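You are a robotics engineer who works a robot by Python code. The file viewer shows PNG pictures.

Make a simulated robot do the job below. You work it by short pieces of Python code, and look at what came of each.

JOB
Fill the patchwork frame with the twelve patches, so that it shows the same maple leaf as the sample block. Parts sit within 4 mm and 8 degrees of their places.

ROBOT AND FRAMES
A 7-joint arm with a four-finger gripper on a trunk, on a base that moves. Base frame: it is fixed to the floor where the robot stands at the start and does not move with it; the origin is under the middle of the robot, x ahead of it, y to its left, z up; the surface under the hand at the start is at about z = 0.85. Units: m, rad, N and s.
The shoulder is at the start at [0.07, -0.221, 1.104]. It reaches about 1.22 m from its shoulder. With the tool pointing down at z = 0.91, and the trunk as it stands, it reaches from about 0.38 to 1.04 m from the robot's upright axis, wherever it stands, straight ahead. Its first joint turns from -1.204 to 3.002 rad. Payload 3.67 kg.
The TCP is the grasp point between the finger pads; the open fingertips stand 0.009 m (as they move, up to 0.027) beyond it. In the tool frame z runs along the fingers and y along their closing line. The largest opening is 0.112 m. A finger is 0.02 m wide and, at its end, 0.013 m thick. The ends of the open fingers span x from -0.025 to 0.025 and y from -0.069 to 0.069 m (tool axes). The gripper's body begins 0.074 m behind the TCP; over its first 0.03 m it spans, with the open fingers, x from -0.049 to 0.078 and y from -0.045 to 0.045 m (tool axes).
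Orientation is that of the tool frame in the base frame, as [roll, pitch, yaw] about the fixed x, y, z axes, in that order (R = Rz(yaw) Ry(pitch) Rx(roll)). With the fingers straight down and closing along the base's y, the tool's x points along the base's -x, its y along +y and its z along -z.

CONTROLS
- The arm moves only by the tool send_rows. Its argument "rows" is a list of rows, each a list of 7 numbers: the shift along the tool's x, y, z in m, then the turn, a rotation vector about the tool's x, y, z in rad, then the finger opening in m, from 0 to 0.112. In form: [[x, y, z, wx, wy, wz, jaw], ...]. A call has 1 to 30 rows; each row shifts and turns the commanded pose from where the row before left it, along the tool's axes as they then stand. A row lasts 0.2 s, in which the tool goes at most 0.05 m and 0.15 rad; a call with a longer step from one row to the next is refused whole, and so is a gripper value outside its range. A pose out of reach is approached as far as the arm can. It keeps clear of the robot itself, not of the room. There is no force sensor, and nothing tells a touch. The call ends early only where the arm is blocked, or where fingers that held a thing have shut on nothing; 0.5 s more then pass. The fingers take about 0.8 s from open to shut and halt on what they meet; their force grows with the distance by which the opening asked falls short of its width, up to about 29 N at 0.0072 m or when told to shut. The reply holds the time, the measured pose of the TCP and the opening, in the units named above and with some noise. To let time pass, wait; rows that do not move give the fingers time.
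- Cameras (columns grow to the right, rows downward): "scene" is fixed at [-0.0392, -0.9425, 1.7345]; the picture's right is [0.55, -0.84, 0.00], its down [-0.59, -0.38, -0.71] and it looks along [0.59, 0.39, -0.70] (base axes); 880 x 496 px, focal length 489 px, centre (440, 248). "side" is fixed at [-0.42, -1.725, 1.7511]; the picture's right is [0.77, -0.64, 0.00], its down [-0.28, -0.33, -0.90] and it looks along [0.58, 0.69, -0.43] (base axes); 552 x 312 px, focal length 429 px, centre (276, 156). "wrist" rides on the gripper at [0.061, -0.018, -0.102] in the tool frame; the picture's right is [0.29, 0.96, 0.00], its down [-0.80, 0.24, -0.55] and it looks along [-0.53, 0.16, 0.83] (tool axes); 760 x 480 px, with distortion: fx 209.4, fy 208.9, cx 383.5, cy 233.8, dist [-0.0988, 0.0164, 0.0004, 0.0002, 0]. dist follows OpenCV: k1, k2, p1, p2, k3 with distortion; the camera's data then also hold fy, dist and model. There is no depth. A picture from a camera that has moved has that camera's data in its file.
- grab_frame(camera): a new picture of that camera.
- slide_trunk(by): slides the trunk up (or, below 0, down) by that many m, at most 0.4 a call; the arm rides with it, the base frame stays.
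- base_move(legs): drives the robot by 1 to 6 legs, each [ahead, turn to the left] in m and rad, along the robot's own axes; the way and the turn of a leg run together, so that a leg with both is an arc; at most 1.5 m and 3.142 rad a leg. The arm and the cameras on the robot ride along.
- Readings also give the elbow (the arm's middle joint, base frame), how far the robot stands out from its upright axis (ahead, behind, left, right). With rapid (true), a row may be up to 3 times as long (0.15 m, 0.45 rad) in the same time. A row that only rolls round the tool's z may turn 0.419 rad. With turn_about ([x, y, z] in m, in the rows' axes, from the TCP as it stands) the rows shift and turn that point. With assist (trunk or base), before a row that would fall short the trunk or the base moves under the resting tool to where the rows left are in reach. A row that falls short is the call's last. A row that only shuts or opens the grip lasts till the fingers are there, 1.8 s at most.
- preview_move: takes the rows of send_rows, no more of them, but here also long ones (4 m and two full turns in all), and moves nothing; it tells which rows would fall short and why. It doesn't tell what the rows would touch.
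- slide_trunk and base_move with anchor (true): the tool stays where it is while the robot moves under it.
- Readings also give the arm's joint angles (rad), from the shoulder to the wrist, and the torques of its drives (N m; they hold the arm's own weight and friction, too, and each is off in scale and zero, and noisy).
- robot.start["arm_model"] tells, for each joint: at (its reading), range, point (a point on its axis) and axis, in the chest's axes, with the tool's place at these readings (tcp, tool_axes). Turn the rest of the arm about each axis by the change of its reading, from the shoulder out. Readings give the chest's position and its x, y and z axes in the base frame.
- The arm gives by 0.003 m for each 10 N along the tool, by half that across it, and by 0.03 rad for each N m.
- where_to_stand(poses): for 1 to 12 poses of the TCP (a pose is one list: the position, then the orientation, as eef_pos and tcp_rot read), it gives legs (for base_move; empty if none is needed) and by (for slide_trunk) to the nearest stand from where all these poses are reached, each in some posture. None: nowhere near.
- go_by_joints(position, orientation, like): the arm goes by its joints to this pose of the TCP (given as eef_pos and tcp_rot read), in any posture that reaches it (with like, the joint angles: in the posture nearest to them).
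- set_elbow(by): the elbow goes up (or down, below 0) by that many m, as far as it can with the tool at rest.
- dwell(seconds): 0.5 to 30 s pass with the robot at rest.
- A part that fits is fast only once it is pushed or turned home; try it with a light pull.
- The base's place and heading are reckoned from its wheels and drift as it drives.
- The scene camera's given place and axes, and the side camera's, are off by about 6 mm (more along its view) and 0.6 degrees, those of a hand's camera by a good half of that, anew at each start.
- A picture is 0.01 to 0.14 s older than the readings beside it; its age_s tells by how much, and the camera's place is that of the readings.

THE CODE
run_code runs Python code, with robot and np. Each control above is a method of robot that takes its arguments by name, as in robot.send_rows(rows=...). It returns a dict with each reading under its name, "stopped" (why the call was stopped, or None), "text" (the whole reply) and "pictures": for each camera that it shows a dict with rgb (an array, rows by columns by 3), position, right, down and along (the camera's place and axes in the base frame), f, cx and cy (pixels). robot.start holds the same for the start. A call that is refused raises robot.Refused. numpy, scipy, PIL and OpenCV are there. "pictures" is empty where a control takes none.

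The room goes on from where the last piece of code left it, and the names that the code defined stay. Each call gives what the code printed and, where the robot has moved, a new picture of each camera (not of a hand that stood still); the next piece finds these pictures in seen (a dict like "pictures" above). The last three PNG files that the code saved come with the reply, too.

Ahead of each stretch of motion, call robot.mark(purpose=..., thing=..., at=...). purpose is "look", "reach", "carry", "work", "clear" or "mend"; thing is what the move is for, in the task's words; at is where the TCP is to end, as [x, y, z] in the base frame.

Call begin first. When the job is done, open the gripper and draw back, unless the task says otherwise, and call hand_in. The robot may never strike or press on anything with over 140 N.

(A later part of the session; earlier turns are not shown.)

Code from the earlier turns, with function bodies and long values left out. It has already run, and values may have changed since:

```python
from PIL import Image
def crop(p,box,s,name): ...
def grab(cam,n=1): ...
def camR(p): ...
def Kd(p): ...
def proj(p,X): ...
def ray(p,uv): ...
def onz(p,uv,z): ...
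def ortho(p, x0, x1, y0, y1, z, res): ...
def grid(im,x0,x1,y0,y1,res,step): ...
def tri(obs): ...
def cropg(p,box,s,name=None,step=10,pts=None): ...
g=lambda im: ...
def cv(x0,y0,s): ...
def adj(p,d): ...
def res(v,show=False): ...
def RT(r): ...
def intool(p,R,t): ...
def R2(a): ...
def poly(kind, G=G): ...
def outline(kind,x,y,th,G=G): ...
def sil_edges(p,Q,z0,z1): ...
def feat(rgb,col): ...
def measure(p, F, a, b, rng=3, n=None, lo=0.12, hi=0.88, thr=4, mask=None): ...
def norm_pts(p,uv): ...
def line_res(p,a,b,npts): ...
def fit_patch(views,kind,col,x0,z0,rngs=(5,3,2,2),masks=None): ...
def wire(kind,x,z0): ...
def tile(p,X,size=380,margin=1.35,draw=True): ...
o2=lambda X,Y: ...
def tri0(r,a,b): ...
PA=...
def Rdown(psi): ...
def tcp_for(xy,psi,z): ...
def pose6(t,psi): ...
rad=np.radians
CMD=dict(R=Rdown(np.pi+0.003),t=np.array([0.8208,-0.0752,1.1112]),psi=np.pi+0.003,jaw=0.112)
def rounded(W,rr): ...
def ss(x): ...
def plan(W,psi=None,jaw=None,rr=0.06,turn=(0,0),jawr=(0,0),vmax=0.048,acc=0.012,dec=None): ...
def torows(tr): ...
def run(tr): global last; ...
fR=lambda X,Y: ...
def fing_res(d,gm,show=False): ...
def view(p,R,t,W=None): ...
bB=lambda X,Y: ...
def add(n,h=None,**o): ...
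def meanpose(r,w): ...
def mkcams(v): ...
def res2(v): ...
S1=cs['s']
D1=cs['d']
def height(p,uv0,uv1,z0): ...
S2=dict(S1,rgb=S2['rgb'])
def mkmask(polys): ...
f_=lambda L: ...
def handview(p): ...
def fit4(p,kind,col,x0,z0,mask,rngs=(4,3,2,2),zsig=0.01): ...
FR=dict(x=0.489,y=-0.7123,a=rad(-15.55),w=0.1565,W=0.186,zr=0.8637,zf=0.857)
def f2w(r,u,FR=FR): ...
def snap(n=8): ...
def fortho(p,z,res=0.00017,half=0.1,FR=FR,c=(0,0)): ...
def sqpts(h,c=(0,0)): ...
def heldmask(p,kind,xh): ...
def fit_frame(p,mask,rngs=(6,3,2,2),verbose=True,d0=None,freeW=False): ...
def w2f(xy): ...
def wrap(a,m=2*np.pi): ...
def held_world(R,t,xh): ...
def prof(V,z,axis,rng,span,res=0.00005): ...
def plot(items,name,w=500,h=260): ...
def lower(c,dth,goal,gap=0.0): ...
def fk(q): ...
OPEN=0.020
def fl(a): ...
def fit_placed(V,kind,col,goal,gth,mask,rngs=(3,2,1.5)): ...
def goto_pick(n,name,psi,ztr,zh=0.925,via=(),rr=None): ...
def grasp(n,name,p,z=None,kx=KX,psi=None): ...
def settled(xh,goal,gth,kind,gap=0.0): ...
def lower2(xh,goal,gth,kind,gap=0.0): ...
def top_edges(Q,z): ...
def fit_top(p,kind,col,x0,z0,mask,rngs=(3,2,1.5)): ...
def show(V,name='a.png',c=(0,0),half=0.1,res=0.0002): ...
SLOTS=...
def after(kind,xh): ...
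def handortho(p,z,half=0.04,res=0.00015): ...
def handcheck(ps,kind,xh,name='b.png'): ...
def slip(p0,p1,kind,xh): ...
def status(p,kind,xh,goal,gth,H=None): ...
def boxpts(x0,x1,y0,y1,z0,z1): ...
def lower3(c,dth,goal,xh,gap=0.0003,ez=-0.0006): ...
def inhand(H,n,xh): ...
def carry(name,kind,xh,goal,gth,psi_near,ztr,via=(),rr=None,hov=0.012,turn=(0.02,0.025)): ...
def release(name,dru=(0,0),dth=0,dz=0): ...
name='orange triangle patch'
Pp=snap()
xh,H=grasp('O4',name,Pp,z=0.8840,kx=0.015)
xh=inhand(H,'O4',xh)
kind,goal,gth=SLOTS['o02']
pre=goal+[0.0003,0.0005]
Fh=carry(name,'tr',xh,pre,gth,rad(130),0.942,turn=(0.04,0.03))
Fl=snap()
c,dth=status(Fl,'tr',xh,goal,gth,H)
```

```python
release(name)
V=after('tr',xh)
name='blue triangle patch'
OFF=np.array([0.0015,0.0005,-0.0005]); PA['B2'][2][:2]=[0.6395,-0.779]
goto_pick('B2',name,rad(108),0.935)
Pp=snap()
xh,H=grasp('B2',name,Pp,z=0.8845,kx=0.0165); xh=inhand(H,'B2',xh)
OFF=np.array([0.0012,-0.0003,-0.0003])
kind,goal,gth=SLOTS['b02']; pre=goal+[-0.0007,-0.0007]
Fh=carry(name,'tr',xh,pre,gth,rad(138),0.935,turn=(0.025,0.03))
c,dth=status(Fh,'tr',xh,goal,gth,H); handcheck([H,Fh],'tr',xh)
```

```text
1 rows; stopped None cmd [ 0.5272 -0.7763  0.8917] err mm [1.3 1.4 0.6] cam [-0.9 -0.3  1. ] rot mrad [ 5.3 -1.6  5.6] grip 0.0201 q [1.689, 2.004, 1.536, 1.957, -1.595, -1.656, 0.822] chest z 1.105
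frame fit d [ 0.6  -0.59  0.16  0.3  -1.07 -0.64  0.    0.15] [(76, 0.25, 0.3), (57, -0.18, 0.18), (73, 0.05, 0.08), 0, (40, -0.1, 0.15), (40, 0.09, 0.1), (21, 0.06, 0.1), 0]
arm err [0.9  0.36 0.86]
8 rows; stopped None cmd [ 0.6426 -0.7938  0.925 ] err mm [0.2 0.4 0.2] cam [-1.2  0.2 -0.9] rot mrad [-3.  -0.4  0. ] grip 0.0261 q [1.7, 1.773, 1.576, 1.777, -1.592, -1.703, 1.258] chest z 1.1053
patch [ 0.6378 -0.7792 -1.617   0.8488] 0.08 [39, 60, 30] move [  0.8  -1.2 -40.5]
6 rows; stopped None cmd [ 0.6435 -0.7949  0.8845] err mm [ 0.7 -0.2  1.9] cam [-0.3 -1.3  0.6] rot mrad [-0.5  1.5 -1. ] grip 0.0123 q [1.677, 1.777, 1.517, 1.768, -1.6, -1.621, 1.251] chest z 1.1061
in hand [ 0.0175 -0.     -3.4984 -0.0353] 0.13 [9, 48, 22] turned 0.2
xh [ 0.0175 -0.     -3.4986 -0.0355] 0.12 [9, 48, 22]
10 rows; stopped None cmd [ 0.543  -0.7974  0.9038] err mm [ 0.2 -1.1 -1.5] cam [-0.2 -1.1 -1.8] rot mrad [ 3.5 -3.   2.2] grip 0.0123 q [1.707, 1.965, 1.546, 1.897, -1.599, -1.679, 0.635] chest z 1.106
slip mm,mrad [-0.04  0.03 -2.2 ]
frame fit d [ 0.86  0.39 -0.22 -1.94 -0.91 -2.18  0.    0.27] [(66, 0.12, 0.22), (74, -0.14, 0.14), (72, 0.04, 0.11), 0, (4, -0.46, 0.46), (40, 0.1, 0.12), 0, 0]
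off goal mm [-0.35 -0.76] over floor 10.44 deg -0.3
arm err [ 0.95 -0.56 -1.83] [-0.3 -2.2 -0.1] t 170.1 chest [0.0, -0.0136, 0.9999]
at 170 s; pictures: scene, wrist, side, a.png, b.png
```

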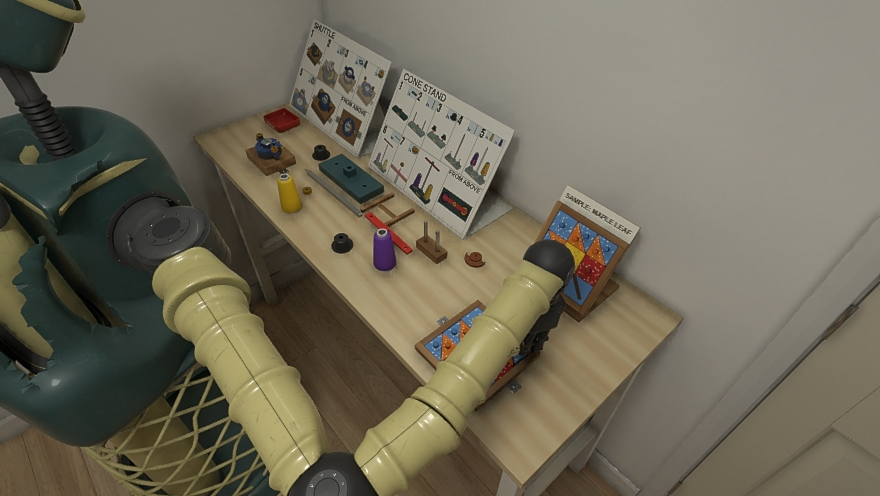

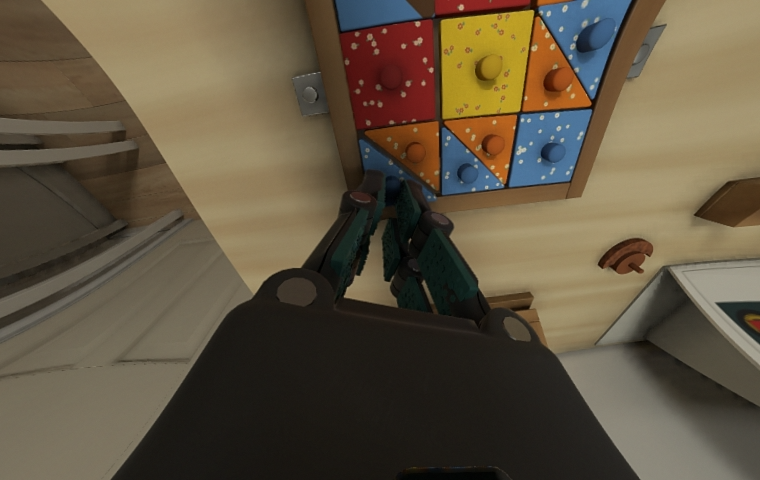

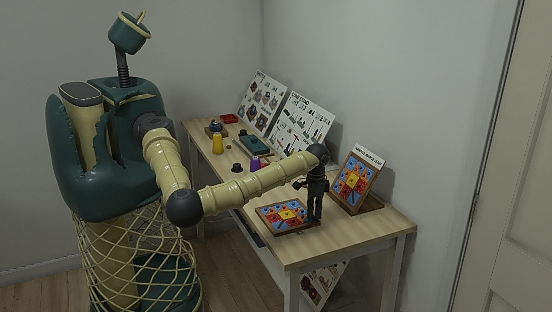

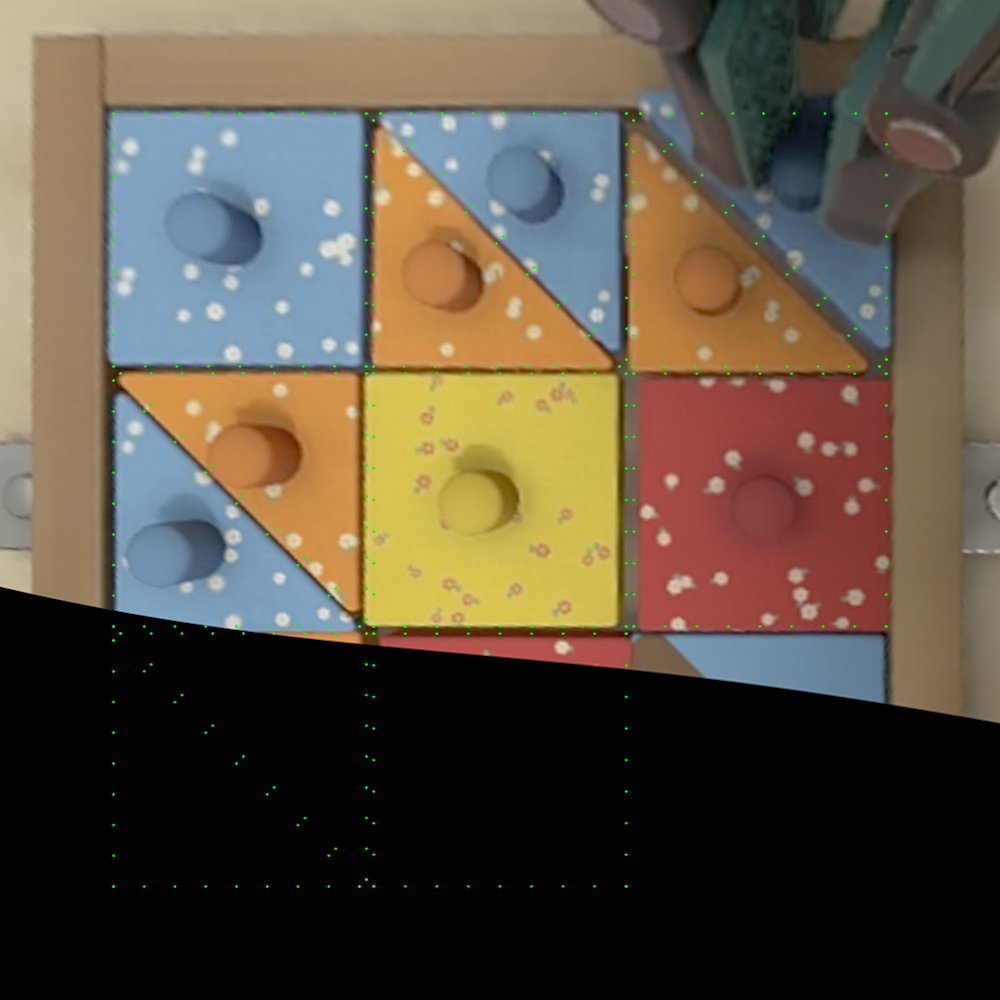

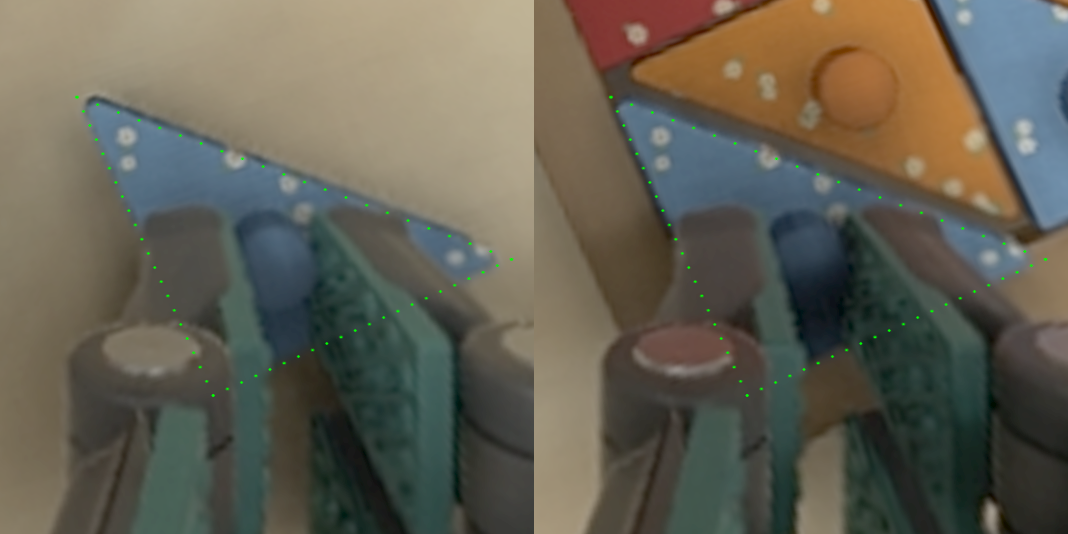

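```python
lower3(c,0,goal+[-0.0008,-0.0008],xh,gap=0.0006,ez=-0.0002)
Fl=snap(); c,dth=status(Fl,'tr',xh,goal,gth,H)
```

```text
6 rows; stopped None cmd [ 0.5431 -0.797   0.8923] err mm [ 1.2 -0.4  1.1] cam [ 0.3 -0.9  1.3] rot mrad [ 3.5 -3.   2.2] grip 0.0123 q [1.703, 1.967, 1.532, 1.901, -1.604, -1.663, 0.637] chest z 1.1061
slip mm,mrad [-0.01 -0.02 -0.81]
frame fit d [ 0.37 -0.14 -0.15 -1.9  -0.51 -2.03  0.    0.34] [(64, 0.13, 0.24), (72, -0.11, 0.14), (69, 0.06, 0.1), 0, 0, (40, 0.08, 0.12), 0, 0]
off goal mm [-0.93 -0.48] over floor 1.88 deg -0.21
arm err [ 1.27 -0.61  1.11] [ 0.4 -2.7  0.2] t 171.3 chest [0.0, -0.0142, 0.9999]
at 171 s; pictures: scene, wrist, side, a.png
```

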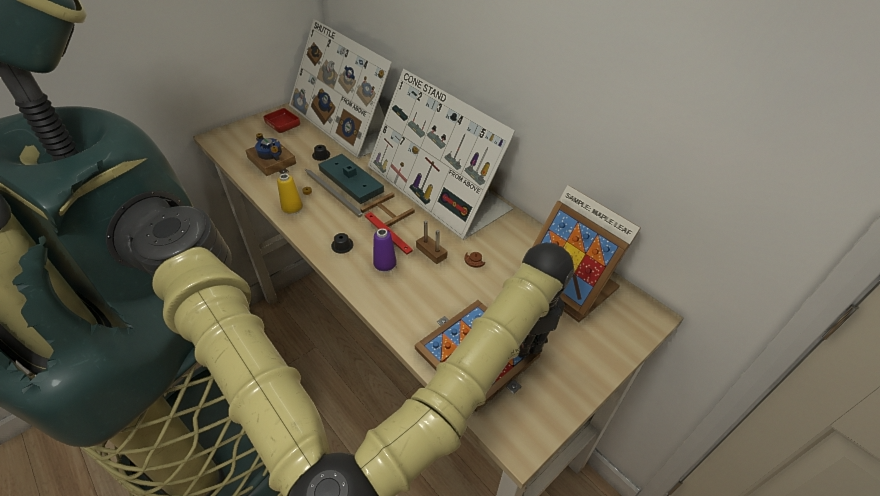

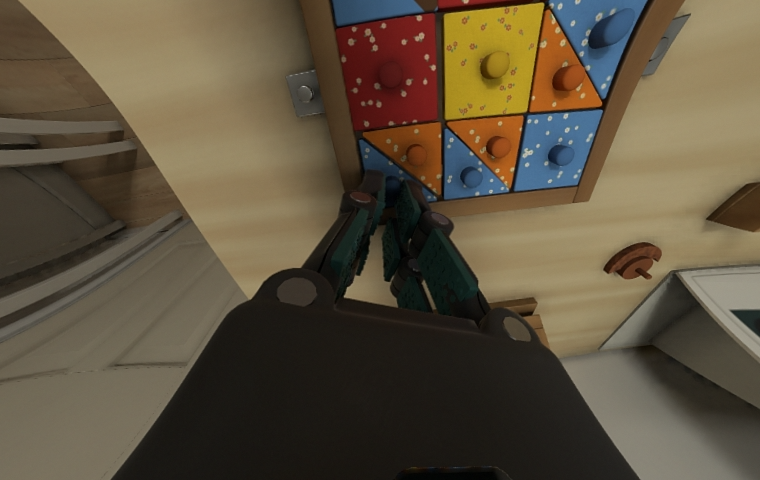

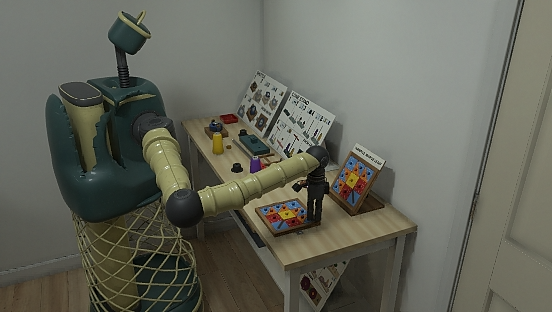

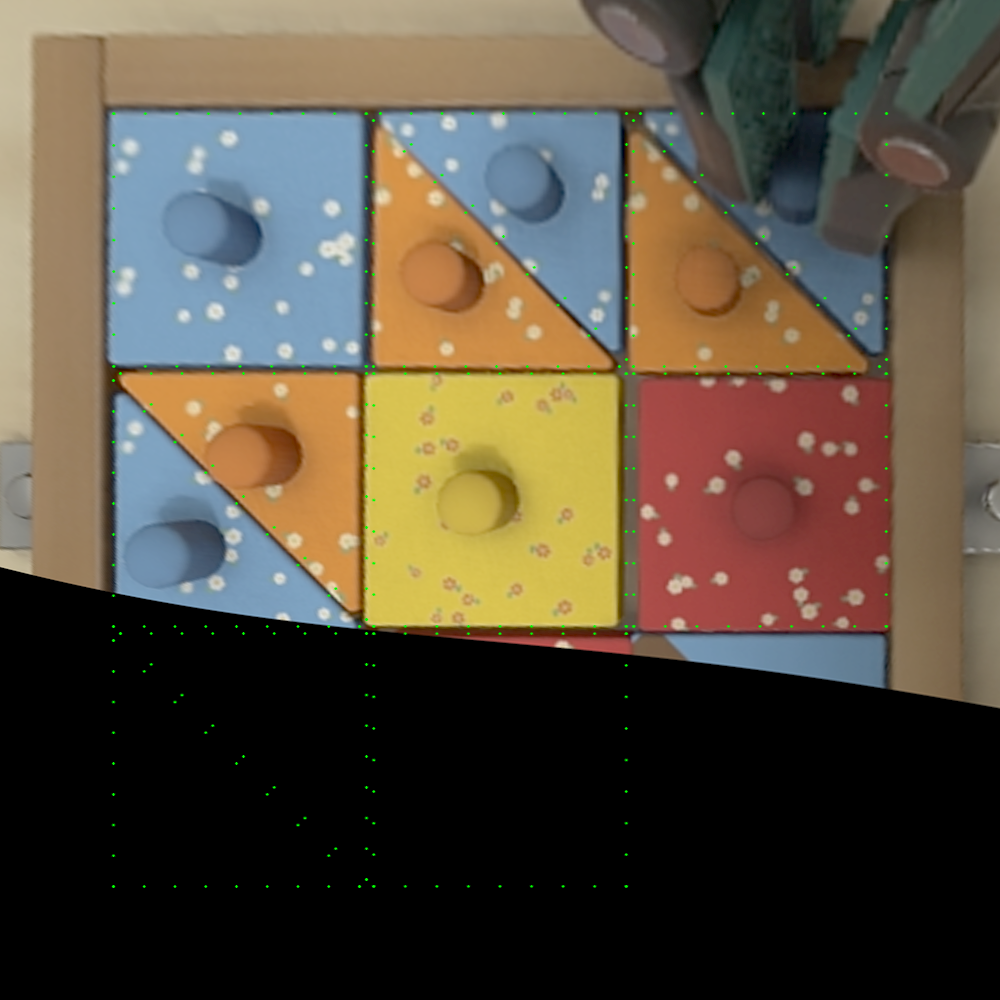

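```python
end=np.array([0.585,-0.80,1.03])
robot.mark(purpose='clear',thing=name,at=fl(end))
run([(CMD['t']-[0,0,0.0004],CMD['psi'],OPEN)])
run(plan([[CMD['t'][0],CMD['t'][1],0.97],end],None,0.112,rr=0.05,jawr=(0.03,0.0)))
E=snap(16)
MO=mkmask([[(186,175),(270,150),(300,155),(296,235),(285,275),(225,310),(200,250)],[(478,207),(500,215),(560,265),(545,320),(465,320),(443,266)]])
R,t,V=fit_frame(E,MO); show(V)
for n,(k,gl,gt) in SLOTS.items():
    x,e,m=fit_top(V,k,{'b':'b','r':'r','o':'L','y':'L'}[n[0]],np.r_[f2w(*gl),gt],FR['zf'],MO,rngs=(2,1.5,1))
    print(n,np.round((w2f(x)-gl)*1e3,1),round(np.degrees(x[2]-gt),1),e,m)
SE=dict(S1,rgb=grab('scene',6)['rgb'])
Image.fromarray(np.vstack([SE['rgb'],np.clip(np.abs(SE['rgb'].astype(int)-S2['rgb'])*4,0,255).astype(np.uint8)])).save('b.png')
```

```text
1 rows; stopped None cmd [ 0.5431 -0.797   0.8919] err mm [0.5 0.3 2. ] cam [-0.3 -0.6  0.6] rot mrad [-1.7 -1.1  3.2] grip 0.0204 q [1.702, 1.969, 1.527, 1.895, -1.606, -1.658, 0.632] chest z 1.1052
7 rows; stopped None cmd [ 0.585 -0.8    1.03 ] err mm [ 0.2  0.  -0.5] cam [ 0.4 -1.3 -1.6] rot mrad [0.8 1.9 1.2] grip 0.1115 q [1.756, 1.826, 1.749, 1.799, -1.552, -1.93, 0.675] chest z 1.105
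frame fit d [ 0.91  1.3  -0.76 -0.8   0.04  0.05  0.    0.18] [(89, 0.06, 0.12), (120, -0.06, 0.16), (74, 0.08, 0.12), 0, (6, -0.03, 0.07), (40, 0.08, 0.08), 0, 0]
r12 [1.  0.1] 0.0 0.13 [58, 57, 13, 59]
r21 [1.1 1.2] -0.0 0.12 [60, 0, 0, 6]
y11 [-1.7 -0.3] -0.1 0.25 [60, 60, 60, 60]
b00 [ 0.7 -0.7] -0.2 0.34 [60, 33, 60, 60]
b20 [-0.  0.] 0.0 nan [0, 0, 0]
o20 [ 0.  -0.7] -0.2 0.03 [6, 0, 0]
b10 [-0.2  0.5] 0.1 0.12 [0, 60, 60]
o10 [-1.8 -0.3] 0.1 0.41 [60, 60, 60]
o01 [-0.3 -0.2] -0.6 0.22 [60, 59, 60]
b01 [-0.5  0.3] 0.6 0.22 [60, 38, 60]
o02 [-0.8 -1.1] 0.1 0.1 [60, 60, 60]
b02 [-0.1  0.1] -0.2 0.07 [60, 1, 60]
at 174 s; pictures: scene, wrist, side, a.png, b.png
```

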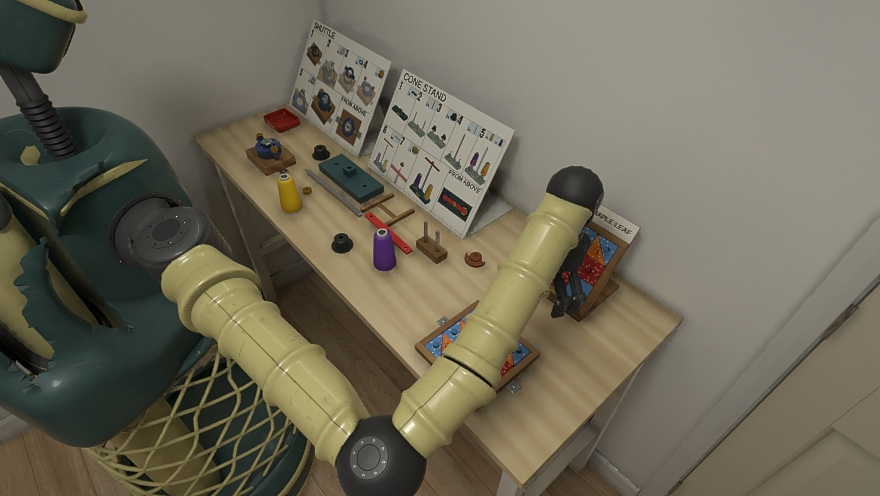

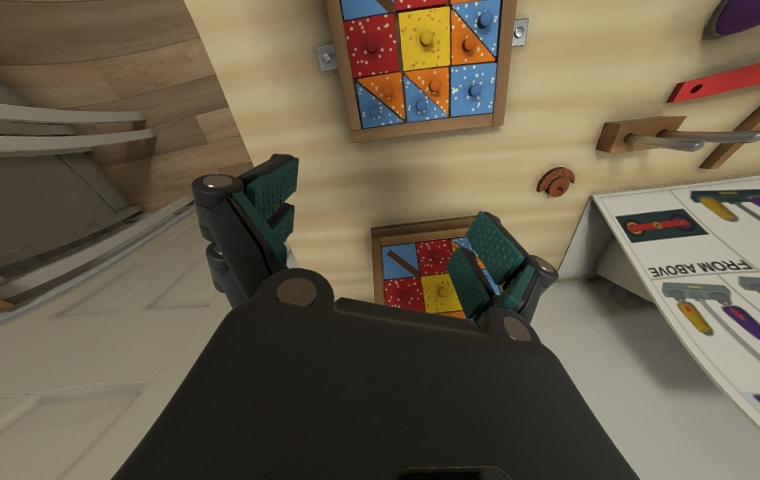

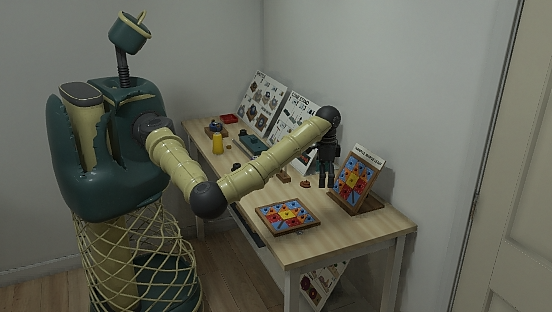

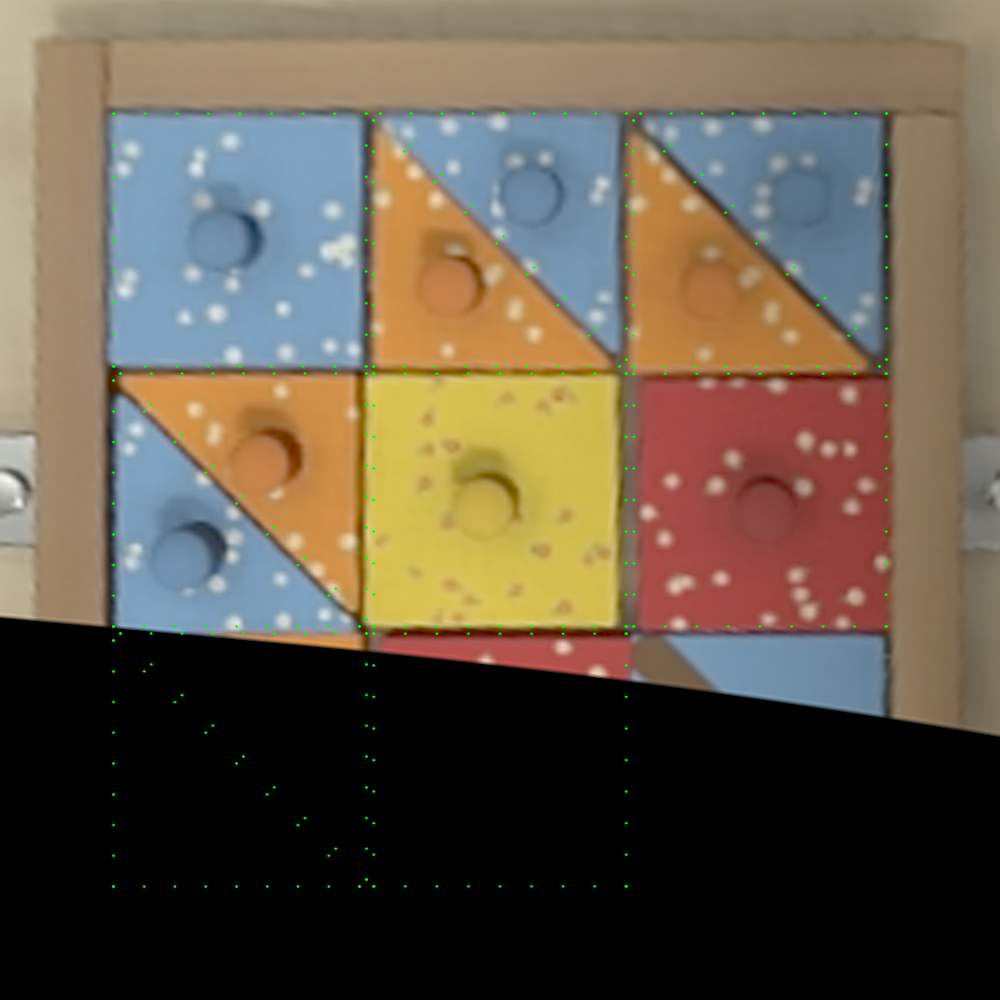

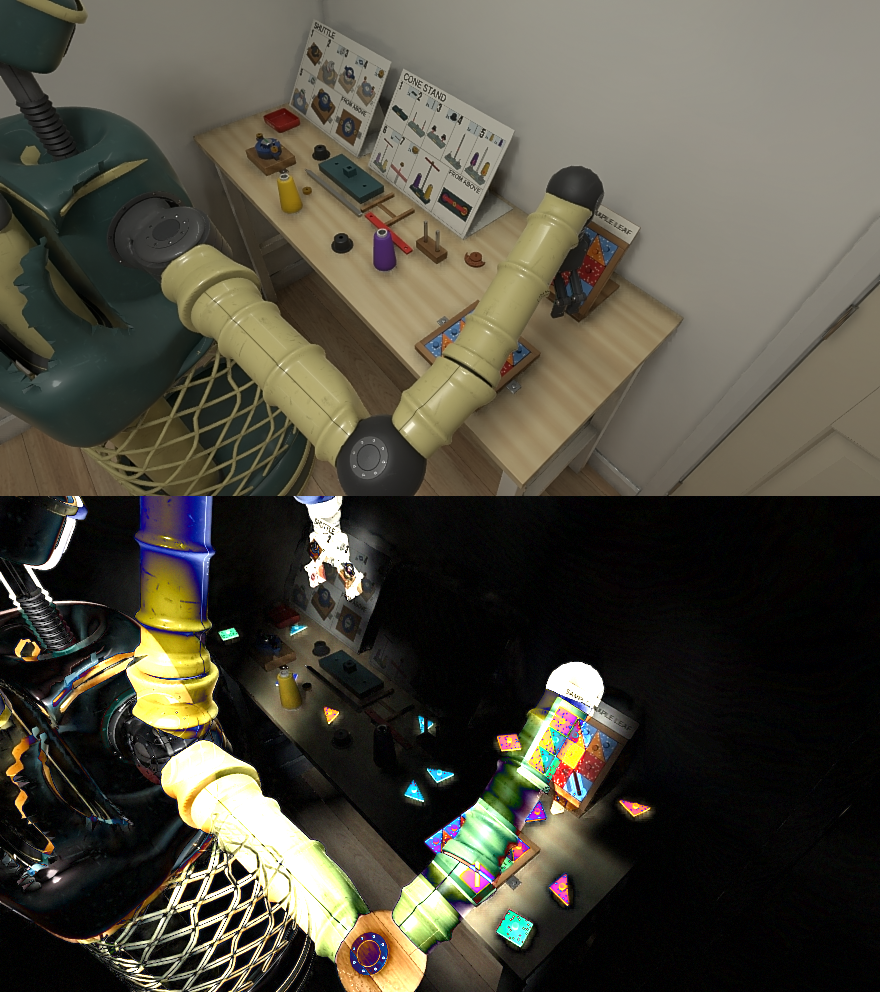

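```python
DE=dict(D1,rgb=grab('side',10)['rgb'])
cropg(g(DE['rgb']),(245,135,400,245),9,'a.png')
show(DE,'b.png',res=0.0003)
```

```text
at 174 s; pictures: a.png, b.png
```

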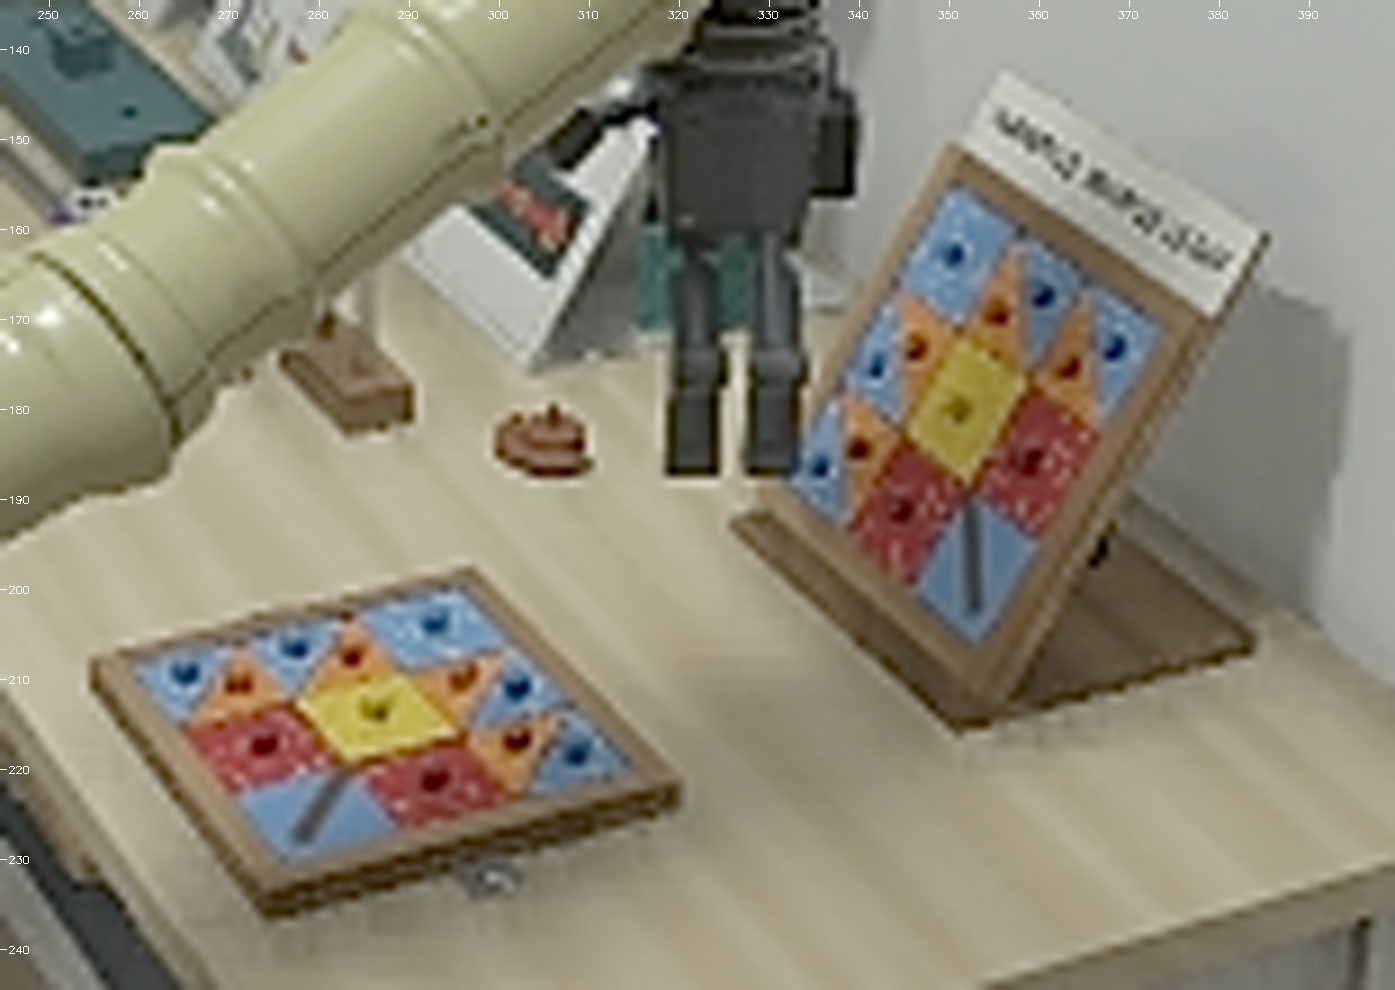

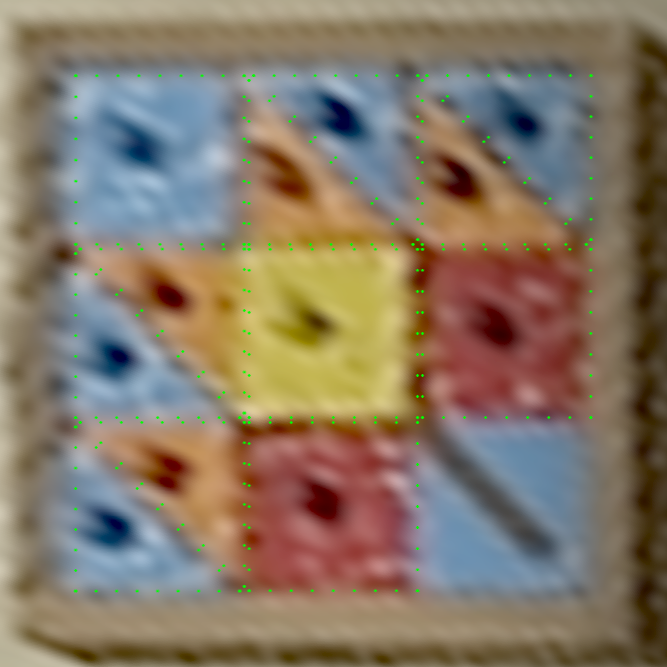

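Request:
hand_in()

```text
Handed in.
```

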